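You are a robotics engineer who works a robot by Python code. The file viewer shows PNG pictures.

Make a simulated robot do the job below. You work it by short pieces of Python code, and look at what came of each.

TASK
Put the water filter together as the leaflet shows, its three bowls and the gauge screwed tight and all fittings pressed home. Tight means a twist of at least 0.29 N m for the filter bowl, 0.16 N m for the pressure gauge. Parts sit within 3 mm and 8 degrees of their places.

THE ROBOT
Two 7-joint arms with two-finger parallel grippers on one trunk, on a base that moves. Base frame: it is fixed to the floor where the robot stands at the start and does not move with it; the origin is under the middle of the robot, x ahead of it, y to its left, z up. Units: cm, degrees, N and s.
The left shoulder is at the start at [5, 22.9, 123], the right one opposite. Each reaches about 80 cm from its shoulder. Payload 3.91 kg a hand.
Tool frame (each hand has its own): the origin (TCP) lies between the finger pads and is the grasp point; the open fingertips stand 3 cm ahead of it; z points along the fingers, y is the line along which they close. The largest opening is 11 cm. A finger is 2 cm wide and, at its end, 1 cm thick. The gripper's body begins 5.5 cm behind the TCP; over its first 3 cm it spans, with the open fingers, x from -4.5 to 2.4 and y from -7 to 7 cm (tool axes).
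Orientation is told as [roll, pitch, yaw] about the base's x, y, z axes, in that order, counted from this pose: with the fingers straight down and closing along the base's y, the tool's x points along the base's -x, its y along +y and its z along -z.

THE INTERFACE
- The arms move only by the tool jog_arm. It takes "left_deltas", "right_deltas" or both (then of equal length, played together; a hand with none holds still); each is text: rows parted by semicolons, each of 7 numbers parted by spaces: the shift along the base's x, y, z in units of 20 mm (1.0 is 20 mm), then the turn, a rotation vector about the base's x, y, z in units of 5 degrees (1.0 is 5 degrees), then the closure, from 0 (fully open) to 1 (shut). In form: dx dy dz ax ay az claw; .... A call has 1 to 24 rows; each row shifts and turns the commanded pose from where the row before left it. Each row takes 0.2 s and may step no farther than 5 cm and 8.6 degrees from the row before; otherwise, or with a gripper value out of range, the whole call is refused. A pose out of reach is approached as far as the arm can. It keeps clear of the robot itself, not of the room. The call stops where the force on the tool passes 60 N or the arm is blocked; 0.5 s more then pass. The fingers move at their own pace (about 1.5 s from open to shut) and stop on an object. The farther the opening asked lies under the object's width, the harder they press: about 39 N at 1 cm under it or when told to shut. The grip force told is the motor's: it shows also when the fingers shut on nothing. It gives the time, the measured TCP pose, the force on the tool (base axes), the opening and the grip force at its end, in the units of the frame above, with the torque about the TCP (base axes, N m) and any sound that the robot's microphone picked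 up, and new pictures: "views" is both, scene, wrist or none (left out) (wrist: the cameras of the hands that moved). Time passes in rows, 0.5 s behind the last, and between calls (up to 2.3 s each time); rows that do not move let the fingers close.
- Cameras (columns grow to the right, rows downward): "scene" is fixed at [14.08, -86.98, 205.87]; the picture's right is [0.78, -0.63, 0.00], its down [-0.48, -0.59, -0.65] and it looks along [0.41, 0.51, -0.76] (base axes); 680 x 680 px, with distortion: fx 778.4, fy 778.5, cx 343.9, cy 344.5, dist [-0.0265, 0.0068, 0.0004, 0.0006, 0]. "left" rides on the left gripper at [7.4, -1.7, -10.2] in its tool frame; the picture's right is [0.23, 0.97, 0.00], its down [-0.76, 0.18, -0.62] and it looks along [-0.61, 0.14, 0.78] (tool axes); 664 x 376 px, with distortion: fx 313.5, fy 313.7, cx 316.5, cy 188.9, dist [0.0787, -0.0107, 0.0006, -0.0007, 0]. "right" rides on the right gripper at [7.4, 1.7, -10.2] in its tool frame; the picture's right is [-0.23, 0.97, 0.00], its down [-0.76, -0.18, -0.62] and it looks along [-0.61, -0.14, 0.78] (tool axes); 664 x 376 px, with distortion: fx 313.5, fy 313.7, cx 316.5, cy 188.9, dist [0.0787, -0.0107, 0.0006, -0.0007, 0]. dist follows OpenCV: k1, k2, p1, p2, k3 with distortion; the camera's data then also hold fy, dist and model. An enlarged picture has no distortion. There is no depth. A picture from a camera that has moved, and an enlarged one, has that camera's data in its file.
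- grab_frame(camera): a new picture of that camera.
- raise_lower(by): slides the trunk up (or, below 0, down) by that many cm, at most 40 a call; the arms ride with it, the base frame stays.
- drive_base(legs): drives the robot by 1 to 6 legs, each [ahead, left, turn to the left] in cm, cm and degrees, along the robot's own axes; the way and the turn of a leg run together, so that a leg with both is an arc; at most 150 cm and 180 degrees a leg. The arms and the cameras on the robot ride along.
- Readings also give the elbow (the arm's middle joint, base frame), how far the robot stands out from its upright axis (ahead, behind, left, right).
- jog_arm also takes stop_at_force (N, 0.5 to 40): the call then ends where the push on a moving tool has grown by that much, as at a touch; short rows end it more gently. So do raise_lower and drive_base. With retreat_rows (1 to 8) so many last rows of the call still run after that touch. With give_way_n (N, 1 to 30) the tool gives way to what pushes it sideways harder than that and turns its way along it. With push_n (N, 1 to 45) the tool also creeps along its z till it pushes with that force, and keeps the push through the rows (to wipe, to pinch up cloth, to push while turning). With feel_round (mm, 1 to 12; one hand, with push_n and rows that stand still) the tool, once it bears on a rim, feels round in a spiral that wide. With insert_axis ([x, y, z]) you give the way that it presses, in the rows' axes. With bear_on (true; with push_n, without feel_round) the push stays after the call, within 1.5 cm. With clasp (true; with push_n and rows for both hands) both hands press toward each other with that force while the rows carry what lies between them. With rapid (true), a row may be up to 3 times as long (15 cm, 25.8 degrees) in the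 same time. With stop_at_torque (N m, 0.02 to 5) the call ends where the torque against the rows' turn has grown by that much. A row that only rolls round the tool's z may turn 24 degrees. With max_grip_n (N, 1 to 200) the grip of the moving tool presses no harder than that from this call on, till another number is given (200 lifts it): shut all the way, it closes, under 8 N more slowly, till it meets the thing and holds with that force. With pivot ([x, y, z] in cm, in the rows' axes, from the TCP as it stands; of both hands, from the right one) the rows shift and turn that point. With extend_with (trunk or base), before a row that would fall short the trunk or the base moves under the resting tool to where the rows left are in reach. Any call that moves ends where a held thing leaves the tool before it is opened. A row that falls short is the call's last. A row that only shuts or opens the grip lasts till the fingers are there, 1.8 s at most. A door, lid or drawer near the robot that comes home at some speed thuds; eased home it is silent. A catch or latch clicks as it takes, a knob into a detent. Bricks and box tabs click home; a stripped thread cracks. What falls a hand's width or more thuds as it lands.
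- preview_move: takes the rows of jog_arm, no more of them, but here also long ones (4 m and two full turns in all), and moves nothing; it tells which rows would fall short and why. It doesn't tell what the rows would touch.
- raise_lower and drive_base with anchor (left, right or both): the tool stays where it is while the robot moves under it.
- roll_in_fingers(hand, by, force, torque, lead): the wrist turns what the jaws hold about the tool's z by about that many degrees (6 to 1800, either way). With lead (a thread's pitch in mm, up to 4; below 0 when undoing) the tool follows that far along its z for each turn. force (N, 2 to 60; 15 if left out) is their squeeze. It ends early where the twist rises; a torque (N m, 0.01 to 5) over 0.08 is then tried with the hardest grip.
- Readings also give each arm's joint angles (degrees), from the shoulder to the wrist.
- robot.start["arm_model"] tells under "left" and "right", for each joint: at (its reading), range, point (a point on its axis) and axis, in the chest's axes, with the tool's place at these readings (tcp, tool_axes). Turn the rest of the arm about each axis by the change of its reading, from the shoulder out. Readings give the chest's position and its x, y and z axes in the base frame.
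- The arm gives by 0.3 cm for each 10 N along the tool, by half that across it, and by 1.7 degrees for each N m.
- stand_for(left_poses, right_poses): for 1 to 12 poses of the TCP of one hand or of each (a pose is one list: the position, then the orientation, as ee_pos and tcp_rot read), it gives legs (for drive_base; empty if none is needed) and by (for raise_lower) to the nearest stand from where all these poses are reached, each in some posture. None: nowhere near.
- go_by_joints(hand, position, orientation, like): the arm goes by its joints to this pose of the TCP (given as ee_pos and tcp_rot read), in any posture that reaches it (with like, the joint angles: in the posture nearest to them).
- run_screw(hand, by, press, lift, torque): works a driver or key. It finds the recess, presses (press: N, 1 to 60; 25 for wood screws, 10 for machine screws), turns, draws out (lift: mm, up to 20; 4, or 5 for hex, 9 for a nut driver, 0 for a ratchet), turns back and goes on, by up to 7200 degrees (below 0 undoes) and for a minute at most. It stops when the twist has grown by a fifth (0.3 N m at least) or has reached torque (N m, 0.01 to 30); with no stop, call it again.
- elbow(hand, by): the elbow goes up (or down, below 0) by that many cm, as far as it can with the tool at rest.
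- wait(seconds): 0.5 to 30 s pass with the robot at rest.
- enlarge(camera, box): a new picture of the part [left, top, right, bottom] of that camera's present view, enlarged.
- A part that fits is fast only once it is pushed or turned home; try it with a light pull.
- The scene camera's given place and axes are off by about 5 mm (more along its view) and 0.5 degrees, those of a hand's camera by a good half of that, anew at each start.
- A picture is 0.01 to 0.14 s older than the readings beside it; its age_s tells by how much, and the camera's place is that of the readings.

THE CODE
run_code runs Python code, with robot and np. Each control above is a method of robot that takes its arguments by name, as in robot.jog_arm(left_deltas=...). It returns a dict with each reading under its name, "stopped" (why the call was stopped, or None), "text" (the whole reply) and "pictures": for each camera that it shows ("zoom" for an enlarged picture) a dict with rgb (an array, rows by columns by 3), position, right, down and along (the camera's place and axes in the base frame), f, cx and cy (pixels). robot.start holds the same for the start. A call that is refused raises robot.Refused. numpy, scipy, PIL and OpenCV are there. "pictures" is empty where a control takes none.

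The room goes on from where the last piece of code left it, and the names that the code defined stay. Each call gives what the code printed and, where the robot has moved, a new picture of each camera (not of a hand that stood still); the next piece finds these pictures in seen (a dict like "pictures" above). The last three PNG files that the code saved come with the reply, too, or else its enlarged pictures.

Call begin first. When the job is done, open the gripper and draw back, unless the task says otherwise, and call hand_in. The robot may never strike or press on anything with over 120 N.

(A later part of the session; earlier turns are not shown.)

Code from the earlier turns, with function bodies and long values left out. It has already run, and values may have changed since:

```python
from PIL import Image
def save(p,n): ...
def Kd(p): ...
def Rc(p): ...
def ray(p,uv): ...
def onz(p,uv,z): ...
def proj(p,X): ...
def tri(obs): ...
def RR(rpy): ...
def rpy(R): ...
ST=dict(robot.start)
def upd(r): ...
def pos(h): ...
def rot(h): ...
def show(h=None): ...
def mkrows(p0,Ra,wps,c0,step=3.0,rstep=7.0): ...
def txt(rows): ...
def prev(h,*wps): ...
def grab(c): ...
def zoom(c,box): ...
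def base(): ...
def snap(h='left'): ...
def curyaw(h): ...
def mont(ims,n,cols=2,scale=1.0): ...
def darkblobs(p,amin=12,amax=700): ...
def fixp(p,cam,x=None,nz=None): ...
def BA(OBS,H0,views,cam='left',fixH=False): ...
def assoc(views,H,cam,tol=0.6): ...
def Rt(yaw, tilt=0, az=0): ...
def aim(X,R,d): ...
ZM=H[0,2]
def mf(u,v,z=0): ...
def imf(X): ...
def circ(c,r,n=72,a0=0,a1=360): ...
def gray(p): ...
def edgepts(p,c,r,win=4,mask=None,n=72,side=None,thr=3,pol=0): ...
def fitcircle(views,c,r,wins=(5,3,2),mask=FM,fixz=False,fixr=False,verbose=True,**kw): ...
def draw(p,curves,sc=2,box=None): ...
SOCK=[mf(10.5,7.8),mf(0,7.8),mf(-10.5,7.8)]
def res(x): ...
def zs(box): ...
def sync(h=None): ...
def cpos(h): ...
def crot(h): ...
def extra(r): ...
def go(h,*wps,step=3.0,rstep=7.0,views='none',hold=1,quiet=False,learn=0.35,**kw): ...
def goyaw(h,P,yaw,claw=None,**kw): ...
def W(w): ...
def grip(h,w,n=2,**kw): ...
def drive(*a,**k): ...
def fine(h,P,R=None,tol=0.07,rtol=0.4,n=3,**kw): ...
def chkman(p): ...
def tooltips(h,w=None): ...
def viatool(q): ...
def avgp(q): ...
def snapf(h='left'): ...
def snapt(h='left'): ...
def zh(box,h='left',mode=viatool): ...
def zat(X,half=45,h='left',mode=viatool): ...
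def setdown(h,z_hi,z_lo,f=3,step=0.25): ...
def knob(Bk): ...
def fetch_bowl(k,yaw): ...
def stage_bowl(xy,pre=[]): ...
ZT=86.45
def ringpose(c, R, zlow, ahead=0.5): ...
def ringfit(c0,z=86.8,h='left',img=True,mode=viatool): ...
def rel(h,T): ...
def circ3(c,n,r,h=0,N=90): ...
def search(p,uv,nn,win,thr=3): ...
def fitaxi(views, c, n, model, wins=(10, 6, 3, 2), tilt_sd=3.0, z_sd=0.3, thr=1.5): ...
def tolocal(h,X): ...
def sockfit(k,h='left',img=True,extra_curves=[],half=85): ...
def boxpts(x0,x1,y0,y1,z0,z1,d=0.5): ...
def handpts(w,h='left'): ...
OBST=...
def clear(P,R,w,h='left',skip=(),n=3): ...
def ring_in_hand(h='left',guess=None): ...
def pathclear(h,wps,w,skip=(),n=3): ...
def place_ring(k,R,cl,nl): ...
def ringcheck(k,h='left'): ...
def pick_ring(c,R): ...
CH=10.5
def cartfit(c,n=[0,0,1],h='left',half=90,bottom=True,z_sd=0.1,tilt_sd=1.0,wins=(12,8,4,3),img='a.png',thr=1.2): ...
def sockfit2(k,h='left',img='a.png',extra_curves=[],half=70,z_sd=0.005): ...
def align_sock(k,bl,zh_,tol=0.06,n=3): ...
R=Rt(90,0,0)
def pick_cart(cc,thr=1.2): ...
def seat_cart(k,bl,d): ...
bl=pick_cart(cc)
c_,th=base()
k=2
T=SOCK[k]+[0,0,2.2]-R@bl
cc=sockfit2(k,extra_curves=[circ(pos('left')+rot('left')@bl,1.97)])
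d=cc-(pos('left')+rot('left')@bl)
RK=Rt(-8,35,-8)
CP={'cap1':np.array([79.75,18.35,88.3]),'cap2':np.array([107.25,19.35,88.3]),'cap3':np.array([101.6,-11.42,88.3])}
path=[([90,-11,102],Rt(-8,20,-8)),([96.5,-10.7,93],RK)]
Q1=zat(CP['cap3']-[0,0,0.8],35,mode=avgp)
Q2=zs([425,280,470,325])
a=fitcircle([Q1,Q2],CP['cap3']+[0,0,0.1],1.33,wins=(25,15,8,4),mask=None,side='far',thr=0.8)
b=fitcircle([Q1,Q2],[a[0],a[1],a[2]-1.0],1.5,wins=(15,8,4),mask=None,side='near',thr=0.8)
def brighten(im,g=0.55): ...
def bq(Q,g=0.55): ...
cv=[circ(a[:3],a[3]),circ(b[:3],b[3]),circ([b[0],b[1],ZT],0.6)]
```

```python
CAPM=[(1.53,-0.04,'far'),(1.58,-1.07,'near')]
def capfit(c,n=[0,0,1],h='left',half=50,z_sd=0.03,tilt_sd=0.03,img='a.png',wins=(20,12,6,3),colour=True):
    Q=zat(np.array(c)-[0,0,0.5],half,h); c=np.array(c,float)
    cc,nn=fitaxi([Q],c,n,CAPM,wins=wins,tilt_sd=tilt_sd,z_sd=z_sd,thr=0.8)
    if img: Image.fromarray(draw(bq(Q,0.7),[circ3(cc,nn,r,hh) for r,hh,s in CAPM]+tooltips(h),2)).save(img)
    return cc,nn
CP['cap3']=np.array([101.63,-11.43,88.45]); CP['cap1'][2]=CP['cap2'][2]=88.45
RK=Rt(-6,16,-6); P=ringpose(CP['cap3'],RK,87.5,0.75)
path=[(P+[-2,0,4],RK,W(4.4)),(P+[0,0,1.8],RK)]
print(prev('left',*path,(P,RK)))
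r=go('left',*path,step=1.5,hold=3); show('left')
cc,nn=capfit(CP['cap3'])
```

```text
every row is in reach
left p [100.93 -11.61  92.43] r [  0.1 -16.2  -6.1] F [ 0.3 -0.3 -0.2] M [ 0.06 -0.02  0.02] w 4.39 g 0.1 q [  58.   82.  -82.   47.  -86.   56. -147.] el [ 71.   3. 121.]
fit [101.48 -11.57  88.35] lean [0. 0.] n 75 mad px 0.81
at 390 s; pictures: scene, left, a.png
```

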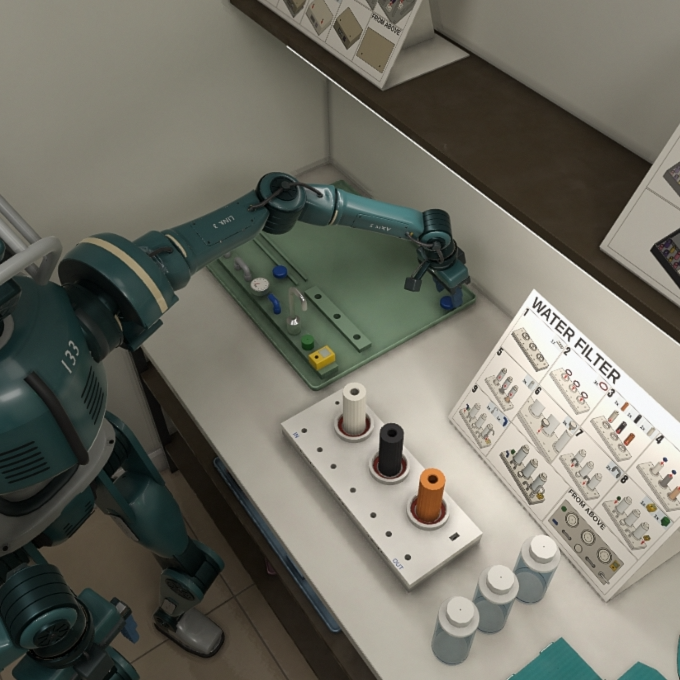

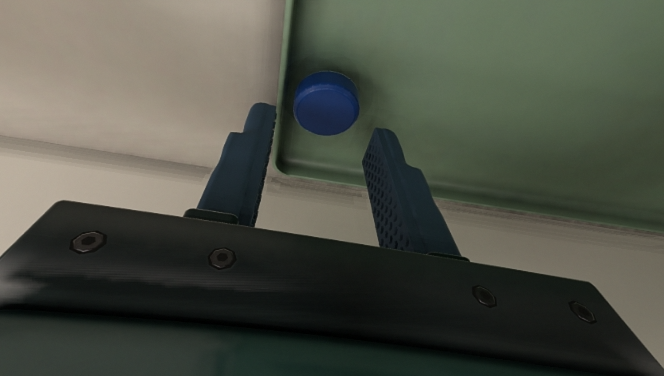

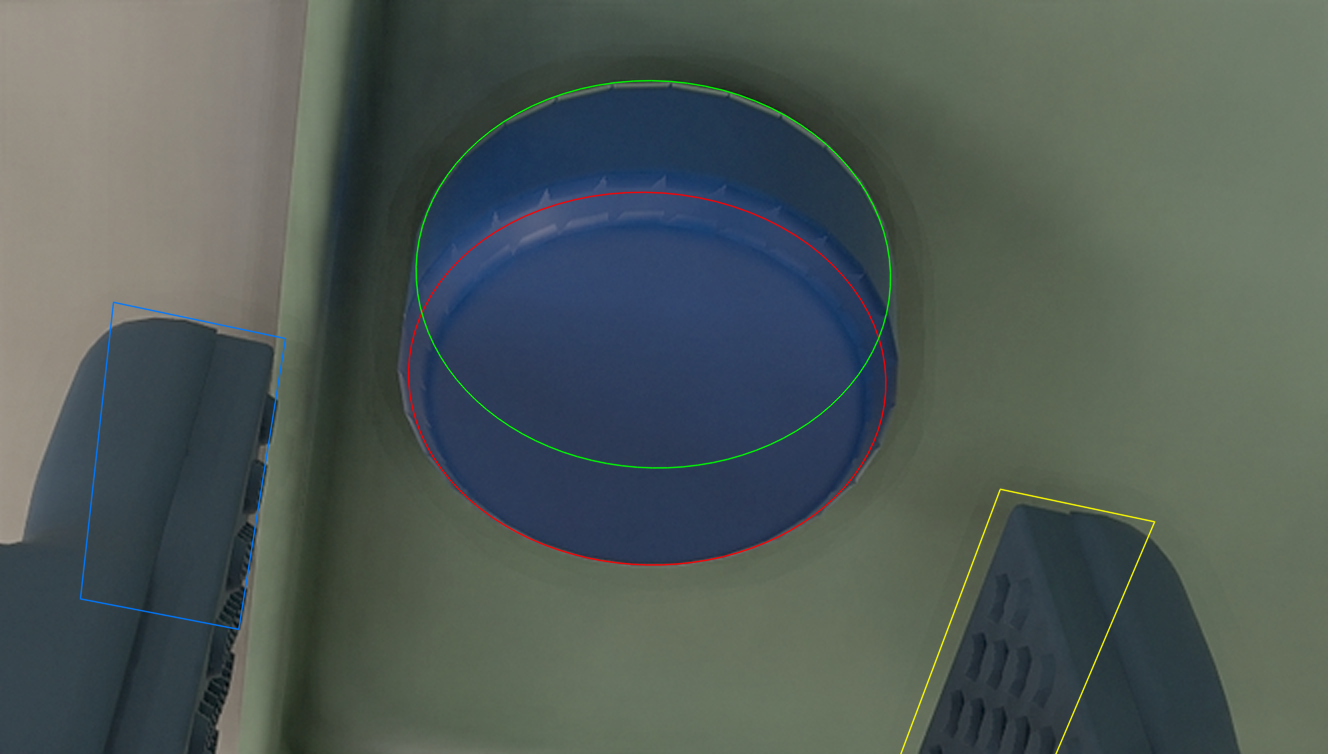

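```python
CAPM=[(1.595,-0.18,'far'),(1.59,-1.07,'near')]
def pick_cap(c0,R,ahead=0.75):
    def tp(c):
        if abs(R[2,0])<0.02: return np.array([c[0],c[1],c[2]-0.92+3])
        return ringpose(c,R,c[2]-0.95,ahead)
    cc,nn=capfit(c0,img=None); assert np.linalg.norm(cc-c0)<0.5
    r=go('left',(rel('left',tp(cc)),R),step=0.4,stop_at_force=2.5,learn=0); assert not r['stopped']
    cc,nn=capfit(cc,img=None); d=rel('left',tp(cc))-cpos('left'); print(d); assert np.linalg.norm(d)<0.45
    if np.linalg.norm(d)>0.08:
        r=go('left',(cpos('left')+d,R),step=0.4,stop_at_force=2.5,learn=0)
        cc,nn=capfit(cc,img=None)
    g=tolocal('left',cc); print(g); g[1]=0
    r=go('left',(None,None,1.0),hold=3,max_grip_n=14,learn=0); show('left')
    r=go('left',(cpos('left')+[0,0,2.5],),step=0.8,hold=2); show('left')
    cc,nn=capfit(pos('left')+rot('left')@g,z_sd=0.1,tilt_sd=2)
    cl=tolocal('left',cc); nl=rot('left').T@nn; print(cl,nl); return cl,nl
cl,nl=pick_cap(CP['cap3'],RK)
```

```text
fit [101.43 -11.57  88.46] lean [-0.  0.] n 82 mad px 0.42
fit [101.47 -11.5   88.68] lean [-0.  0.] n 89 mad px 0.45
[-0.01 -0.1  -0.02]
fit [101.42 -11.54  88.52] lean [-0.  0.] n 88 mad px 0.38
[0.09 0.01 2.3 ]
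left p [100.86 -11.53  90.75] r [  0.1 -16.3  -6.2] F [-0.1  0.3 -0.3] M [ 0.01  0.   -0.02] w 3.09 g 11.2 q [  56.   81.  -83.   46.  -84.   54. -148.] el [ 71.   3. 120.]
left p [100.92 -11.48  93.17] r [  0.1 -16.3  -6.1] F [ 0.2 -0.4  0.2] M [-0.02  0.    0.  ] w 3.09 g 11.4 q [  59.   83.  -81.   49.  -87.   57. -147.] el [ 71.   4. 121.]
fit [101.52 -11.53  90.92] lean [ 0.09 -0.72] n 83 mad px 0.55
[0.05 0.01 2.33] [-0.28 -0.01 -0.96]
at 395 s; pictures: scene, left, a.png
```

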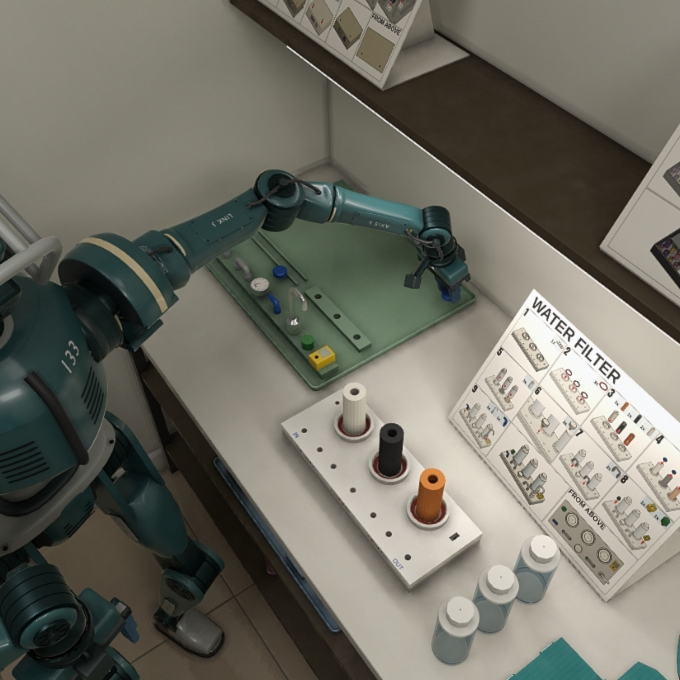

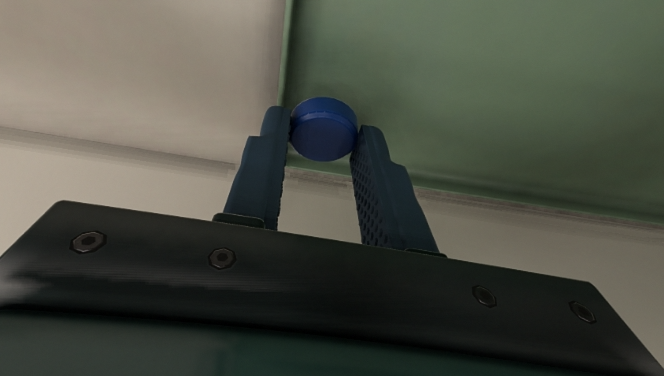

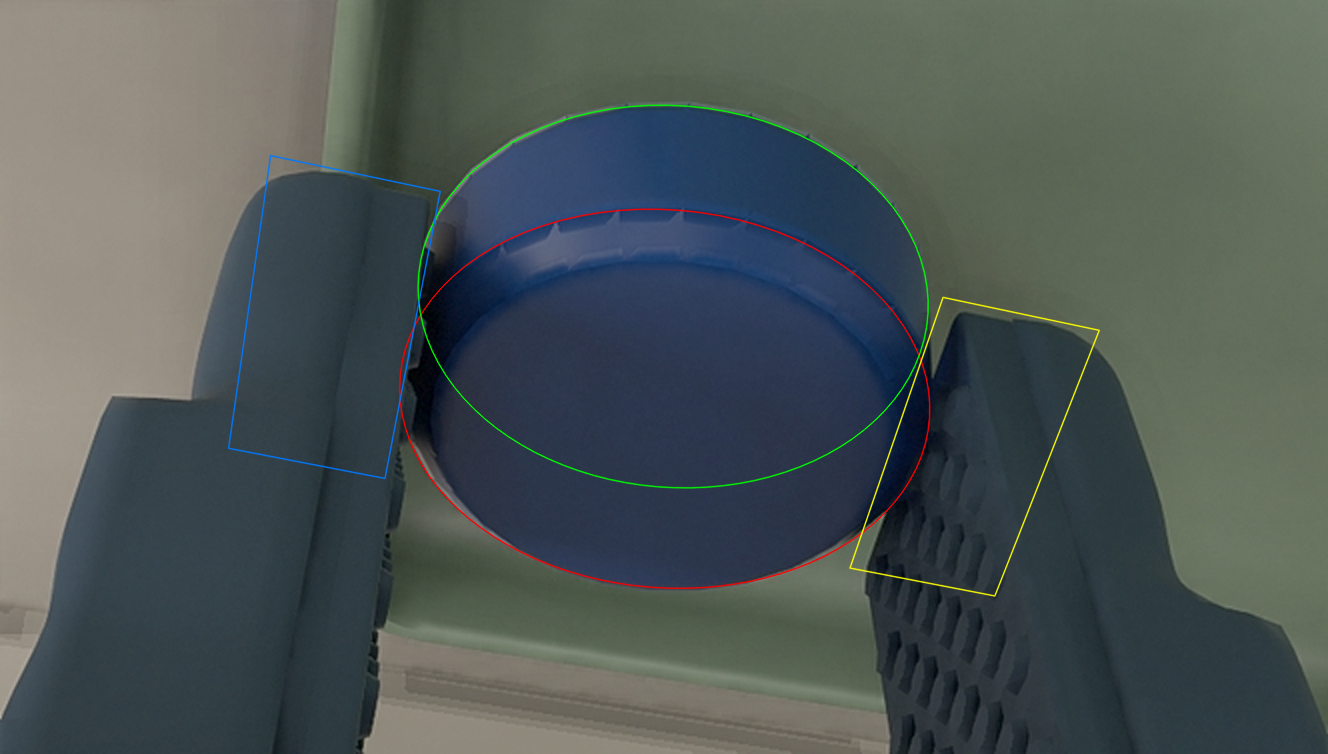

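```python
del OBST['cap3']
def topfit(k,h='left',img='a.png',extra_curves=[],half=65):
    c=SOCK[k]+[0,0,CH-0.03]; Q=zat(c,half,h)
    M=[(1.96,0,'near'),(0.9,0,'near')]
    cc,nn=fitaxi([Q],c,[0,0,1],M[:1],wins=(12,7,4,3),tilt_sd=0.02,z_sd=0.01,thr=0.6)
    if img: Image.fromarray(draw(bq(Q,0.7),[circ(cc,1.96),circ(cc,0.9)]+extra_curves,2)).save(img)
    print('top off',cc-c); return cc
k=2; tl=cl-2.0*nl
T=SOCK[k]+[0,0,CH+1.0]-RK@tl
path=[([92,-12,101],RK),([78,-20,107],RK),([70,-40,108],RK),(T+[0,0,2],RK),(T,RK)]
print(pathclear('left',path,3.1),prev('left',*path))
r=go('left',*path,step=2.5,hold=2); show('left')
tip=pos('left')+rot('left')@tl
cc=topfit(k,extra_curves=[circ(tip,0.65)]); print('need',cc-tip)
```

```text
[(2.1, 'finger', 'c2', (64, -45, 105)), (5.6, 'finger', 'c1', (68, -41, 108)), (6.5, 'wrist', 'shelf', (87, -15, 103))] every row is in reach
left p [ 63.49 -45.16 105.38] r [ -0.1 -15.9  -6. ] F [-0.2  0.8  0.4] M [0.02 0.01 0.01] w 3.09 g 11.3 q [  79.   45.  -73.   87. -114.  103.  -78.] el [ 67. -16. 119.]
fit [ 64.18 -45.23 100.13] lean [-0. -0.] n 41 mad px 0.96
top off [-0.09 -0.04 -0.  ]
need [ 0.13 -0.03 -0.99]
at 401 s; pictures: scene, left, a.png
```

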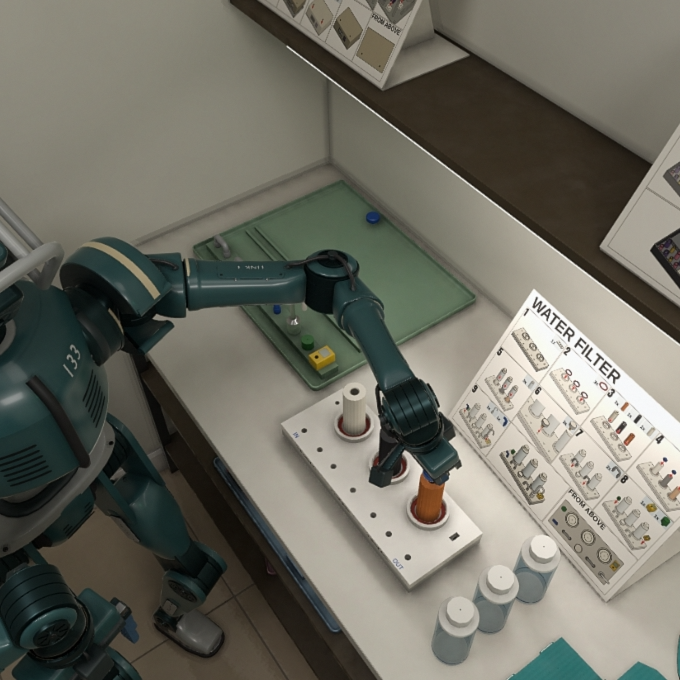

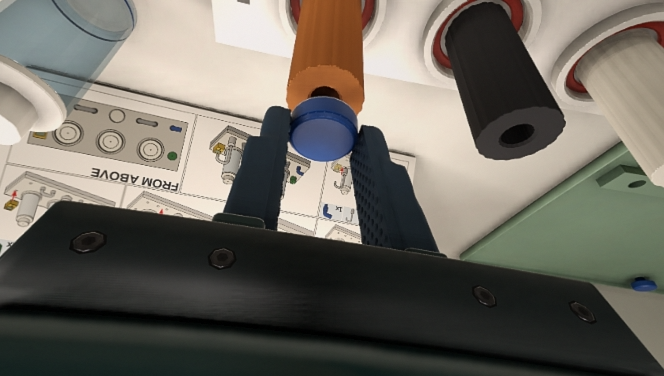

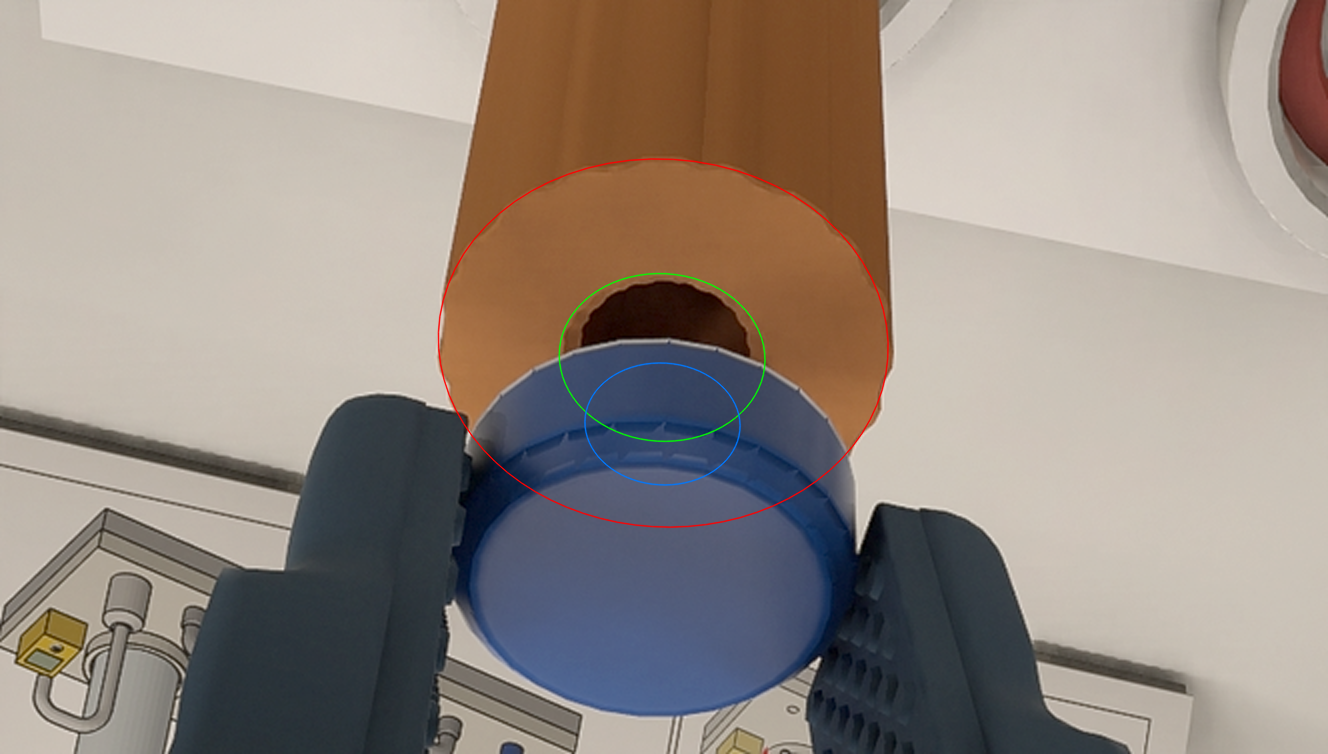

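```python
d=cc-tip
r=go('left',(cpos('left')+[d[0]+0.03,d[1],-0.6],),step=0.3,learn=0,stop_at_force=3)
tip=pos('left')+rot('left')@tl; cc=topfit(k,img=None); d=cc-tip; print('need',d)
r=go('left',(cpos('left')+[d[0],d[1],-0.15],),step=0.3,learn=0,stop_at_force=3,hold=0)
r=go('left',(cpos('left')+[0,0,-1.6],),step=0.1,learn=0,stop_at_force=5,hold=0); show('left')
tip=pos('left')+rot('left')@tl; print('tip rel top',tip-SOCK[k]-[0,0,CH])
save(bq(zat(SOCK[k]+[0,0,CH],50),0.7),'a.png')
```

```text
fit [ 64.19 -45.17 100.13] lean [ 0. -0.] n 43 mad px 0.89
top off [-0.09  0.02  0.  ]
need [-0.04 -0.03 -0.42]
  >> stopped in row 16 (left hand): the force on the tool changed by as much as was asked; the commanded pose now lies on the row's line, as far along as the tool got
left p [ 63.81 -45.15 103.51] r [ -0.1 -15.9  -6. ] F [-0.4  1.2 -0.5] M [-0.03  0.02  0.02] w 3.09 g 11.7 q [  78.   46.  -73.   86. -115.  101.  -77.] el [ 68. -16. 119.]
tip rel top [ 0.1  -0.   -0.91]
at 407 s; pictures: scene, left, a.png
```

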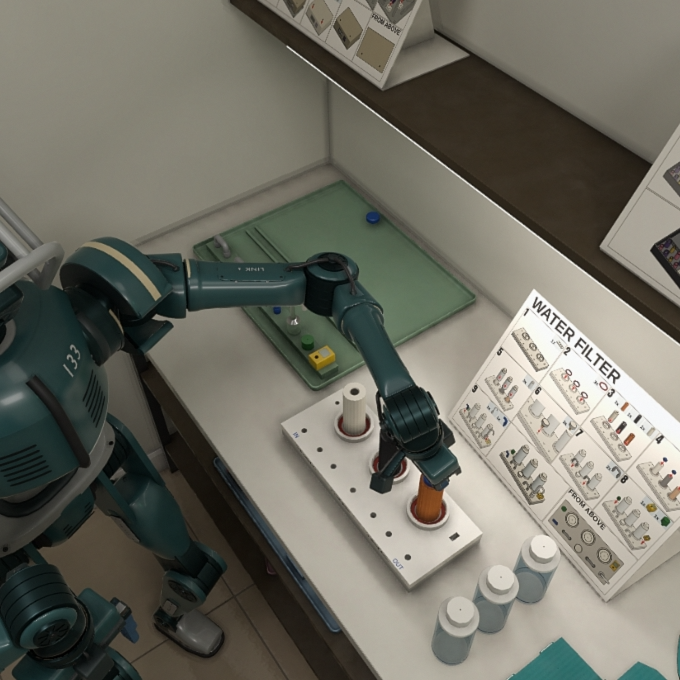

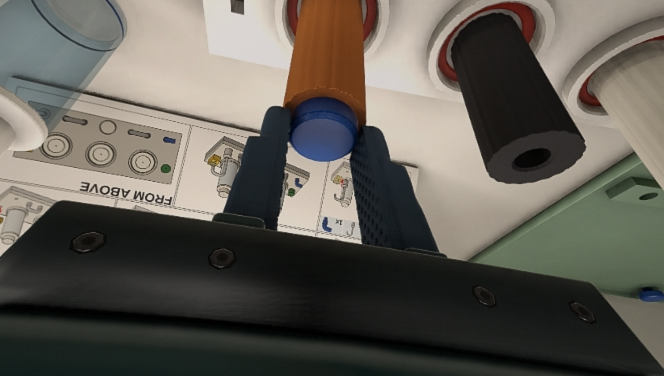

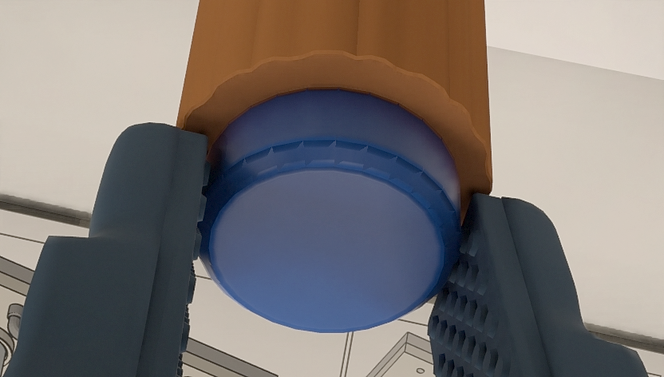

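```python
def press(P,f,yaw=None,h='left',over=0.8,hover=1.0):
    # shut fingertips pressed down on the point P
    Rv=crot(h) if yaw is None else RR([0,0,yaw])
    go(h,(np.array(P)+[0,0,3+hover+0.8],Rv,W(0.2)),hold=2); go(h,(None,None,W(0.2)),hold=1)
    go(h,(np.array(P)+[0,0,3+0.4],Rv),step=0.7,stop_at_force=3)
    r=go(h,(np.array(P)+[0,0,3-over],Rv),step=0.1,stop_at_force=f,hold=0,learn=0); show(h); print('tips rel',pos(h)[2]-3-P[2])
    go(h,(cpos(h)+[0,0,2.5],),step=1.0); return r
grip('left',4.6,n=3)
r=go('left',(cpos('left')+[0,0,3.5],),step=1.2)
press(SOCK[k]+[0,0,CH+1.1],12,yaw=0)
r=go('left',(cpos('left')+[0,0,1.0],None,W(4.4)),hold=4)
cc,nn=capfit(SOCK[k]+[0,0,CH+1.1],z_sd=0.1); print(cc-SOCK[k])
OBST['c2']=(SOCK[2][0],SOCK[2][1],2.0,ZM+CH+1.1)
r=go('left',([70,-32,109],[0,0,0]))
c_,th=base(); r=drive(18.25-c_[0],11.0-c_[1]); show('left')
```

```text
>> stopped in row 12 (left hand): the force on the tool changed by as much as was asked; the commanded pose now lies on the row's line, as far along as the tool got
left p [ 64.25 -45.2  104.12] r [0.  0.1 0.1] F [-1.6  0.6  2.1] M [0.   0.01 0.01] w 0.0 g 30.0 q [  76.   46.  -67.   77. -102.  100.  -80.] el [ 68. -16. 118.]
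tips rel -0.13894187038170003
fit [ 64.23 -45.07 101.27] lean [-0.  0.] n 88 mad px 0.23
[-0.04  0.11 11.61]
drive dt 1.8 None (array([ 18.21,  11.04, 122.64]), np.float64(-71.97635754099578)) [18.27, 10.55, -72.1] [49.6, 29.5, 58.2, 52.8]
left p [ 71.02 -17.52 108.75] r [ 0.1 -0.3 -0.2] F [-0.5 -0.8  0.1] M [0.   0.   0.01] w 4.44 g 0.0 q [ 74.  72. -62.  98. -93. 104. -83.] el [ 72.  11. 121.]
at 421 s; pictures: scene, right, left, a.png
```

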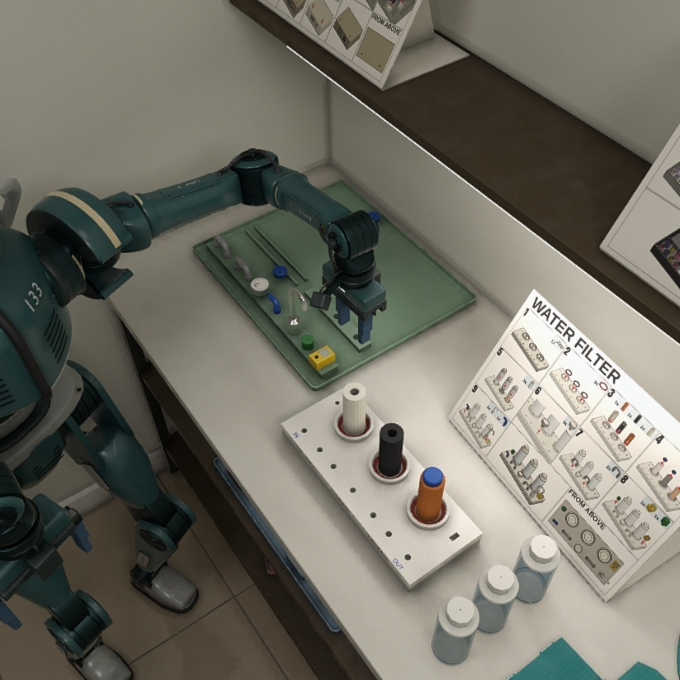

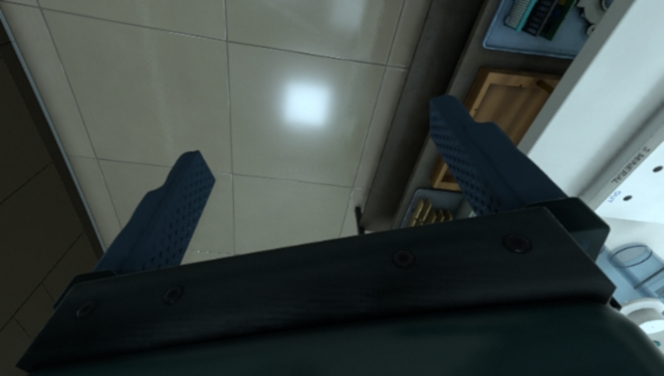

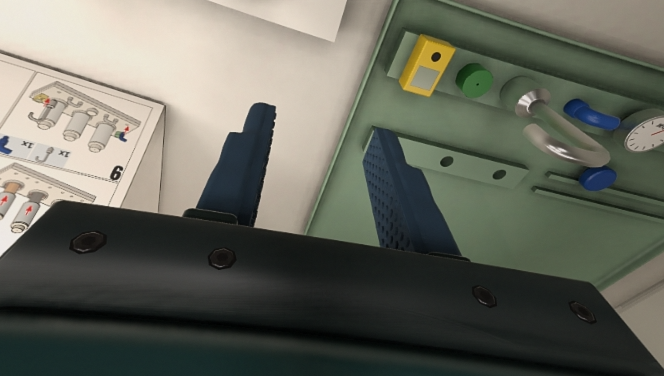

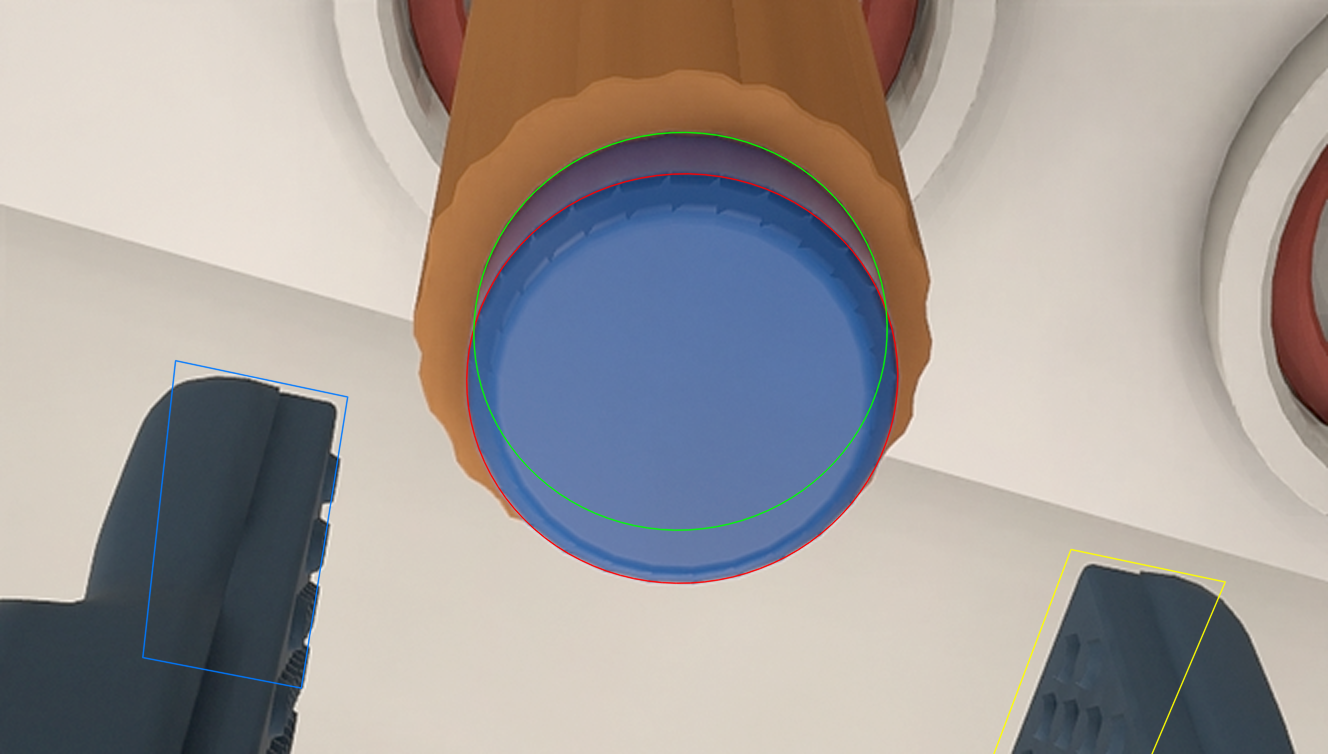

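```python
RK=Rt(8,25,8); P=ringpose(CP['cap2'],RK,87.35,0.6)
path=[([86,-10,106],Rt(5,10,5)),([97,10,100],RK),(P+[-2,-0.3,5],RK,W(4.4)),(P+[0,0,2.0],RK)]
print(pathclear('left',path+[(P,RK)],4.4,skip=('cap2',)),prev('left',*path,(P,RK)))
r=go('left',*path,step=2.5,hold=3); show('left')
cc,nn=capfit(CP['cap2'])
```

```text
[(3.4, 'wrist', 'shelf', (86, -10, 106)), (3.7, 'body', 'wall', (106, 19, 90)), (7.7, 'finger', 'c0', (73, -17, 108))] every row is in reach
left p [106.38  19.36  92.62] r [  0.1 -25.2   7.9] F [-0.3 -0.7 -0.4] M [ 0.   -0.02 -0.03] w 4.44 g 0.0 q [  57.   92. -100.   42.  -68.   41. -151.] el [ 71.  23. 122.]
fit [107.04  19.43  88.56] lean [-0.  0.] n 88 mad px 0.74
at 427 s; pictures: scene, left, a.png
```

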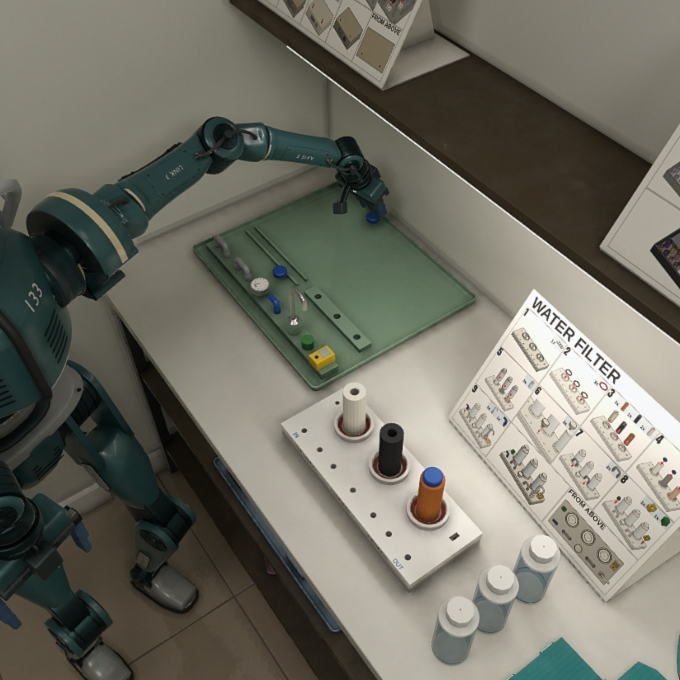

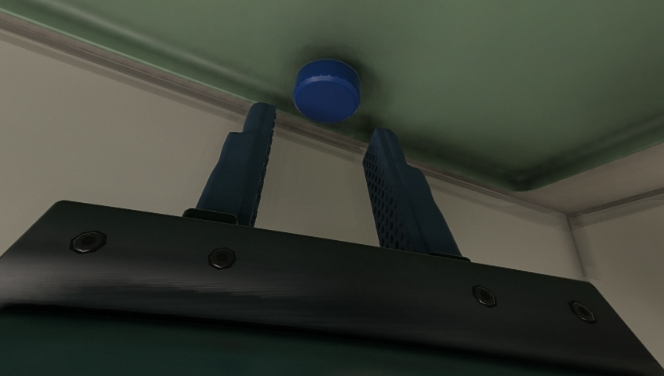

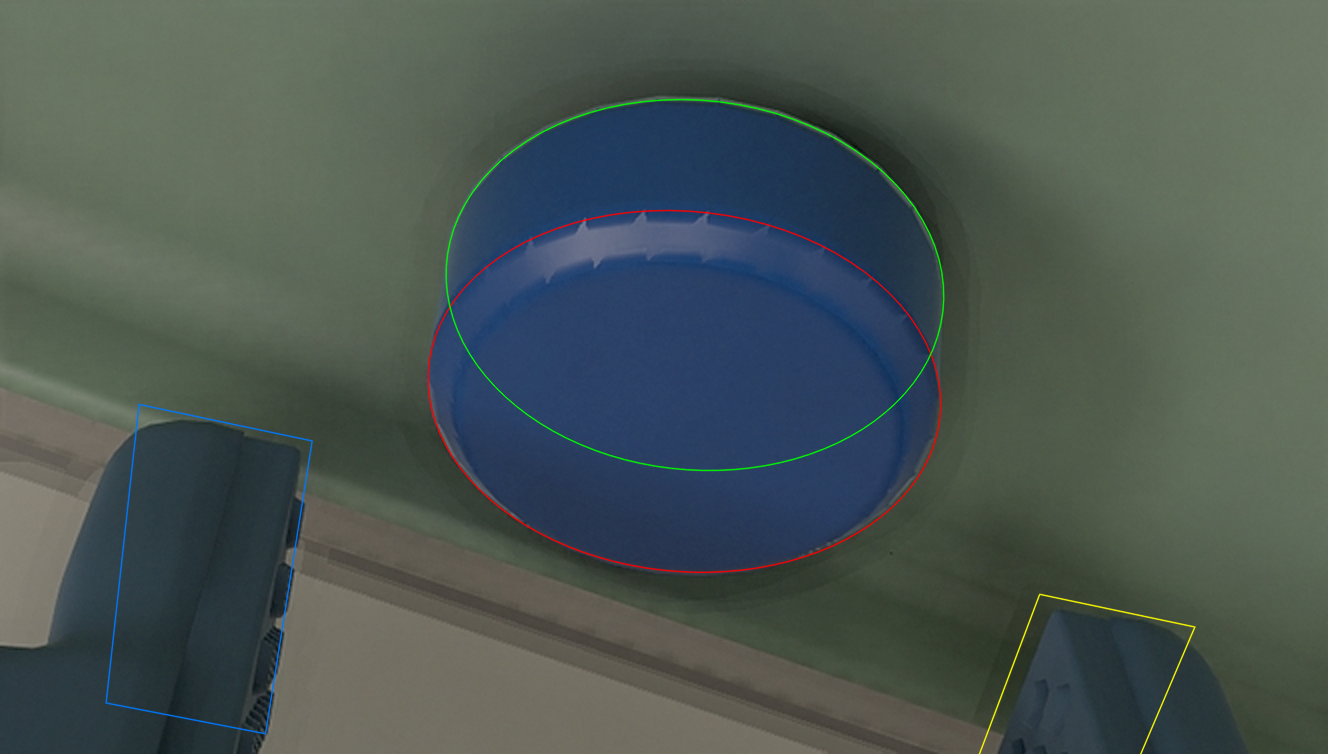

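```python
def pick_cap(c0,R,ahead=0.75,dz=0.95):
    def tp(c):
        if abs(R[2,0])<0.02: return np.array([c[0],c[1],c[2]-dz+3])
        return ringpose(c,R,c[2]-dz,ahead)
    cc,nn=capfit(c0,img=None); assert np.linalg.norm(cc-c0)<0.5
    r=go('left',(rel('left',tp(cc)),R),step=0.4,stop_at_force=2.5,learn=0); assert not r['stopped']
    cc,nn=capfit(cc,img=None); d=rel('left',tp(cc))-cpos('left'); print(d); assert np.linalg.norm(d)<0.45
    if np.linalg.norm(d)>0.08:
        r=go('left',(cpos('left')+d,R),step=0.4,stop_at_force=2.5,learn=0)
        cc,nn=capfit(cc,img=None)
    g=tolocal('left',cc); print(g); g[1]=0
    r=go('left',(None,None,1.0),hold=3,max_grip_n=14,learn=0); show('left')
    r=go('left',(cpos('left')+[0,0,2.5],),step=0.8,hold=2); show('left')
    cc,nn=capfit(pos('left')+rot('left')@g,z_sd=0.1,tilt_sd=2,img='b.png')
    cl=tolocal('left',cc); nl=rot('left').T@nn; print(cl,nl); return cl,nl
cl,nl=pick_cap(CP['cap2'],RK,0.6,1.15); del OBST['cap2']
assert 2.9<ST['left_width']<3.3
R=Rt(0,25,0); k=1; tl=cl-2.0*nl
T=SOCK[k]+[0,0,CH+1.0]-R@tl
path=[([100,14,97],RK),([92,-6,104],R),([78,-20,108],R),([70,-32,108],R),(T+[0,0,2],R),(T,R)]
print(pathclear('left',path,3.1),prev('left',*path))
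```

```text
fit [107.04  19.43  88.56] lean [-0.  0.] n 88 mad px 0.73
fit [106.96  19.26  88.52] lean [-0. -0.] n 76 mad px 0.49
[ 0.02 -0.07 -0.06]
fit [107.02  19.19  88.66] lean [-0. -0.] n 80 mad px 0.41
[-0.07 -0.07  2.18]
left p [106.07  19.05  90.47] r [  0.1 -25.2   7.9] F [ 0.2 -0.1 -0.1] M [ 0.01  0.03 -0.01] w 3.07 g 11.7 q [  54.   90. -103.   41.  -63.   38. -152.] el [ 71.  22. 121.]
left p [105.95  18.97  93.07] r [  0.1 -25.2   7.9] F [0.5 0.2 0.8] M [0.   0.02 0.01] w 3.07 g 12.1 q [  57.   94.  -98.   45.  -71.   41. -148.] el [ 71.  23. 122.]
fit [106.91  19.13  91.09] lean [-1.12 -0.83] n 78 mad px 0.45
[-0.04  0.02  2.2 ] [-0.41 -0.01 -0.91]
[(1.8, 'finger', 'c1', (64, -35, 105)), (5.4, 'body', 'wall', (105, 18, 94)), (5.8, 'finger', 'c2', (64, -35, 105))] every row is in reach
at 433 s; pictures: scene, left, b.png
```

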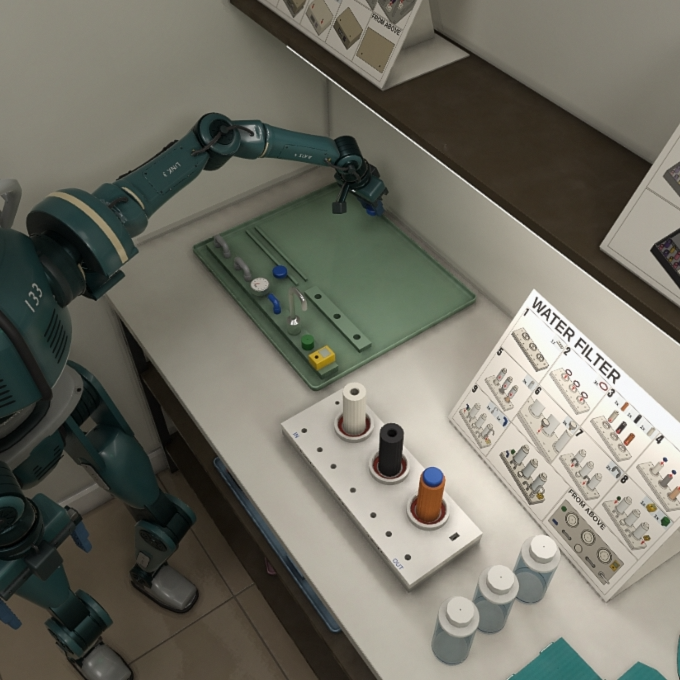

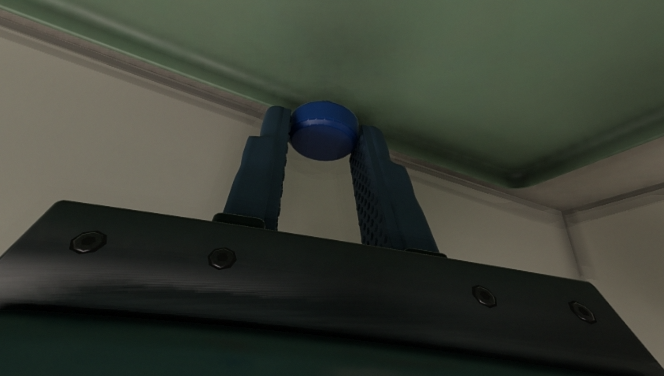

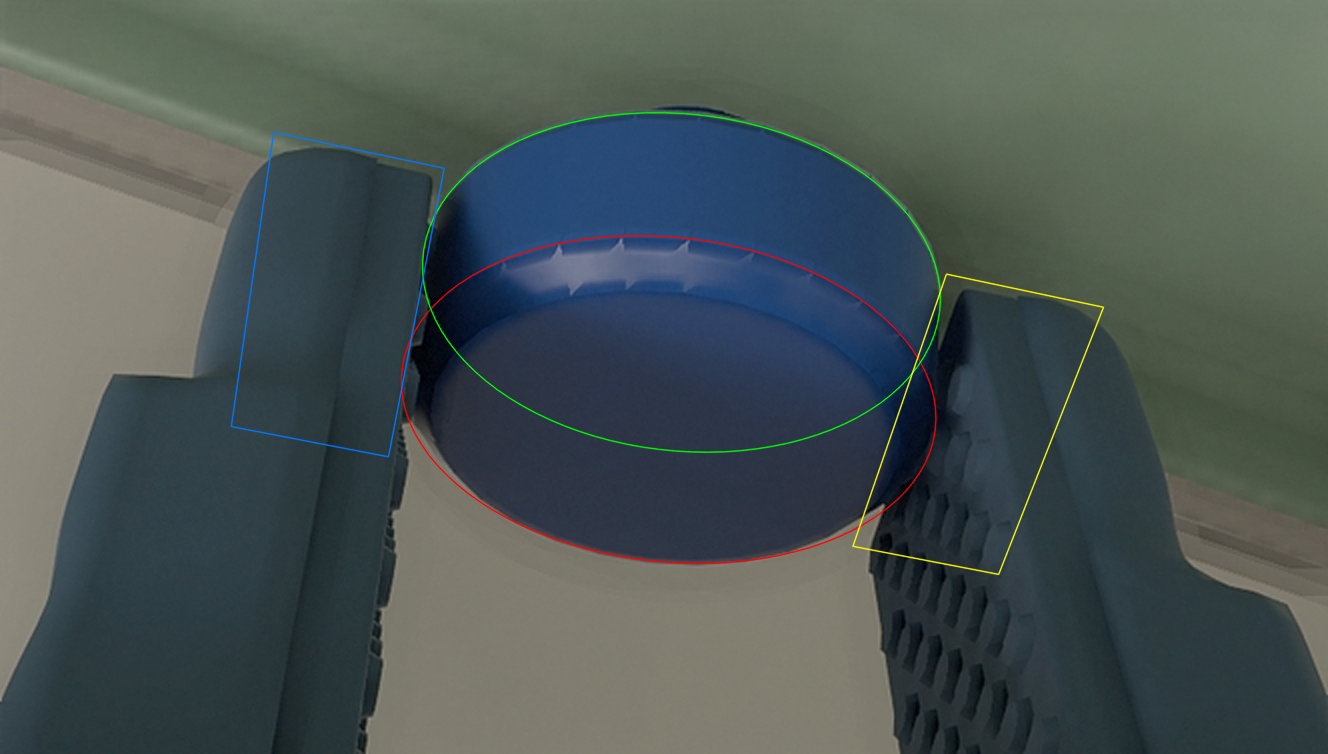

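```python
r=go('left',*path,step=2.5,hold=2); show('left')
tip=pos('left')+rot('left')@tl
cc=topfit(k,extra_curves=[circ(tip,0.65)]); print('need',cc-tip)
```

```text
left p [ 64.06 -34.83 105.17] r [  0.1 -25.   -0.1] F [-0.6  0.2  0. ] M [-0.04 -0.03  0.  ] w 3.07 g 12.0 q [  82.   36.  -77.   77. -122.  105.  -73.] el [ 65.  -7. 119.]
fit [ 65.01 -34.71 100.13] lean [ 0. -0.] n 38 mad px 1.29
top off [0.06 0.   0.  ]
need [-0.05  0.08 -1.06]
at 440 s; pictures: scene, left, a.png
```

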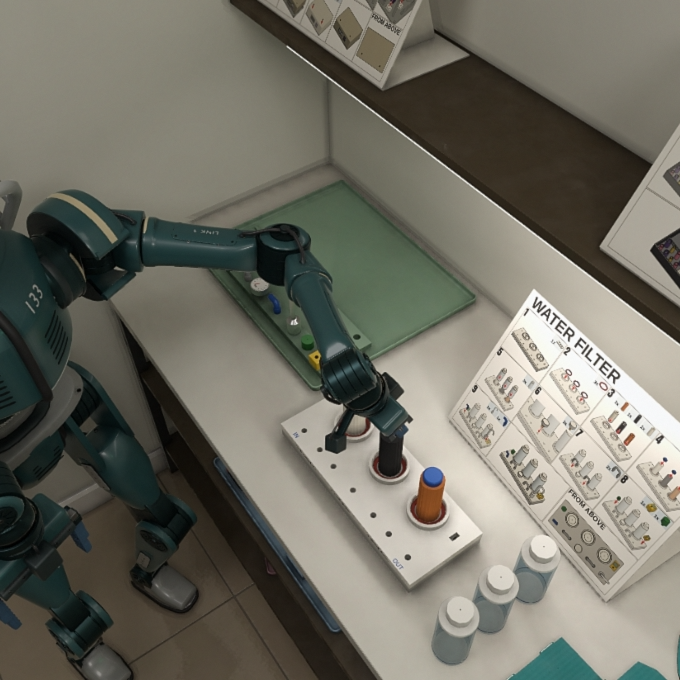

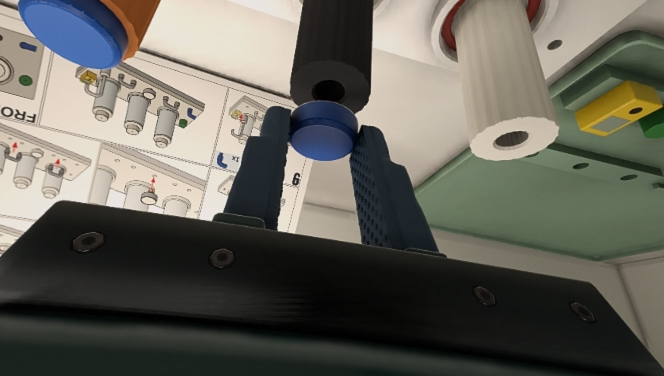

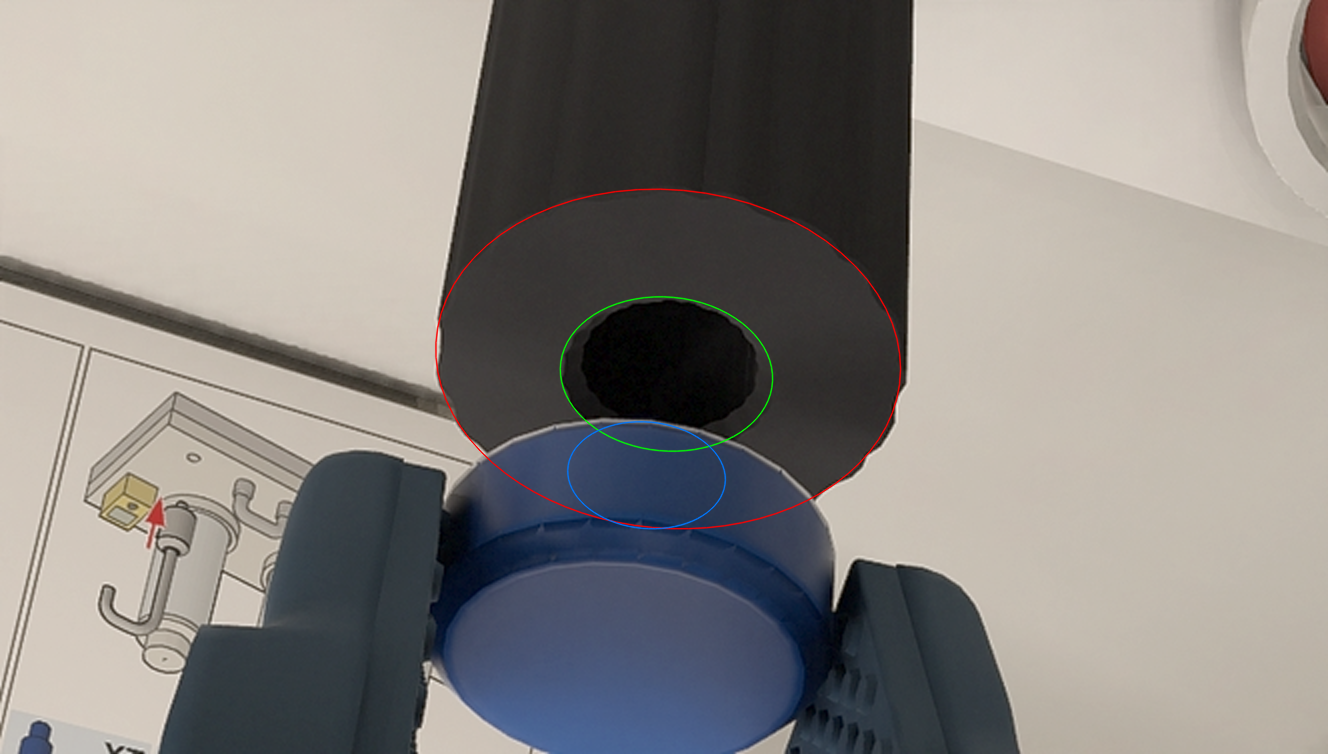

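```python
def seat_cap(k,tl,cc):
    tip=pos('left')+rot('left')@tl; d=cc-tip
    r=go('left',(cpos('left')+[d[0],d[1],-0.6],),step=0.3,learn=0,stop_at_force=3)
    tip=pos('left')+rot('left')@tl; cc=topfit(k,img=None); d=cc-tip; print('need',d); assert np.linalg.norm(d[:2])<0.3
    r=go('left',(cpos('left')+[d[0],d[1],-0.15],),step=0.3,learn=0,stop_at_force=3,hold=0)
    r=go('left',(cpos('left')+[0,0,-1.7],),step=0.1,learn=0,stop_at_force=5,hold=0); show('left')
    tip=pos('left')+rot('left')@tl; e=tip-SOCK[k]-[0,0,CH]; print('tip rel top',e); assert e[2]<-0.5
    grip('left',4.6,n=3)
    r=go('left',(cpos('left')+[0,0,3.5],),step=1.2)
    press(SOCK[k]+[0,0,CH+1.1],12,yaw=np.round(curyaw('left')))
    r=go('left',(cpos('left')+[0,0,1.0],None,W(4.4)),hold=4)
    cc,nn=capfit(SOCK[k]+[0,0,CH+1.1],z_sd=0.1); print(cc-SOCK[k])
    OBST['c%d'%k]=(SOCK[k][0],SOCK[k][1],2.0,ZM+CH+1.1)
seat_cap(k,tl,cc)
```

```text
fit [ 64.87 -34.72 100.13] lean [-0. -0.] n 42 mad px 1.0
top off [-0.08 -0.01 -0.  ]
need [-0.01  0.04 -0.46]
  >> stopped in row 16 (left hand): the force on the tool changed by as much as was asked; the commanded pose now lies on the row's line, as far along as the tool got
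left p [ 63.89 -34.73 103.13] r [  0.  -24.9  -0.1] F [ 0.9  0.8 -0.5] M [-0.04 -0.02  0.03] w 3.07 g 11.0 q [  80.   36.  -77.   77. -123.  104.  -72.] el [ 65.  -6. 118.]
tip rel top [-0.07  0.02 -1.01]
  >> stopped in row 12 (left hand): the force on the tool changed by as much as was asked; the commanded pose now lies on the row's line, as far along as the tool got
left p [ 64.79 -34.61 104.21] r [-0.5 -0.3  0. ] F [ 0.  -0.1  3.2] M [ 0.04 -0.03 -0.01] w 0.0 g 30.0 q [  79.   38.  -67.   66. -105.  100.  -84.] el [ 66.  -5. 118.]
tips rel -0.04894187038171083
fit [ 64.98 -34.6  101.22] lean [0. 0.] n 89 mad px 0.25
[ 0.03  0.11 11.56]
at 457 s; pictures: scene, left, a.png
```

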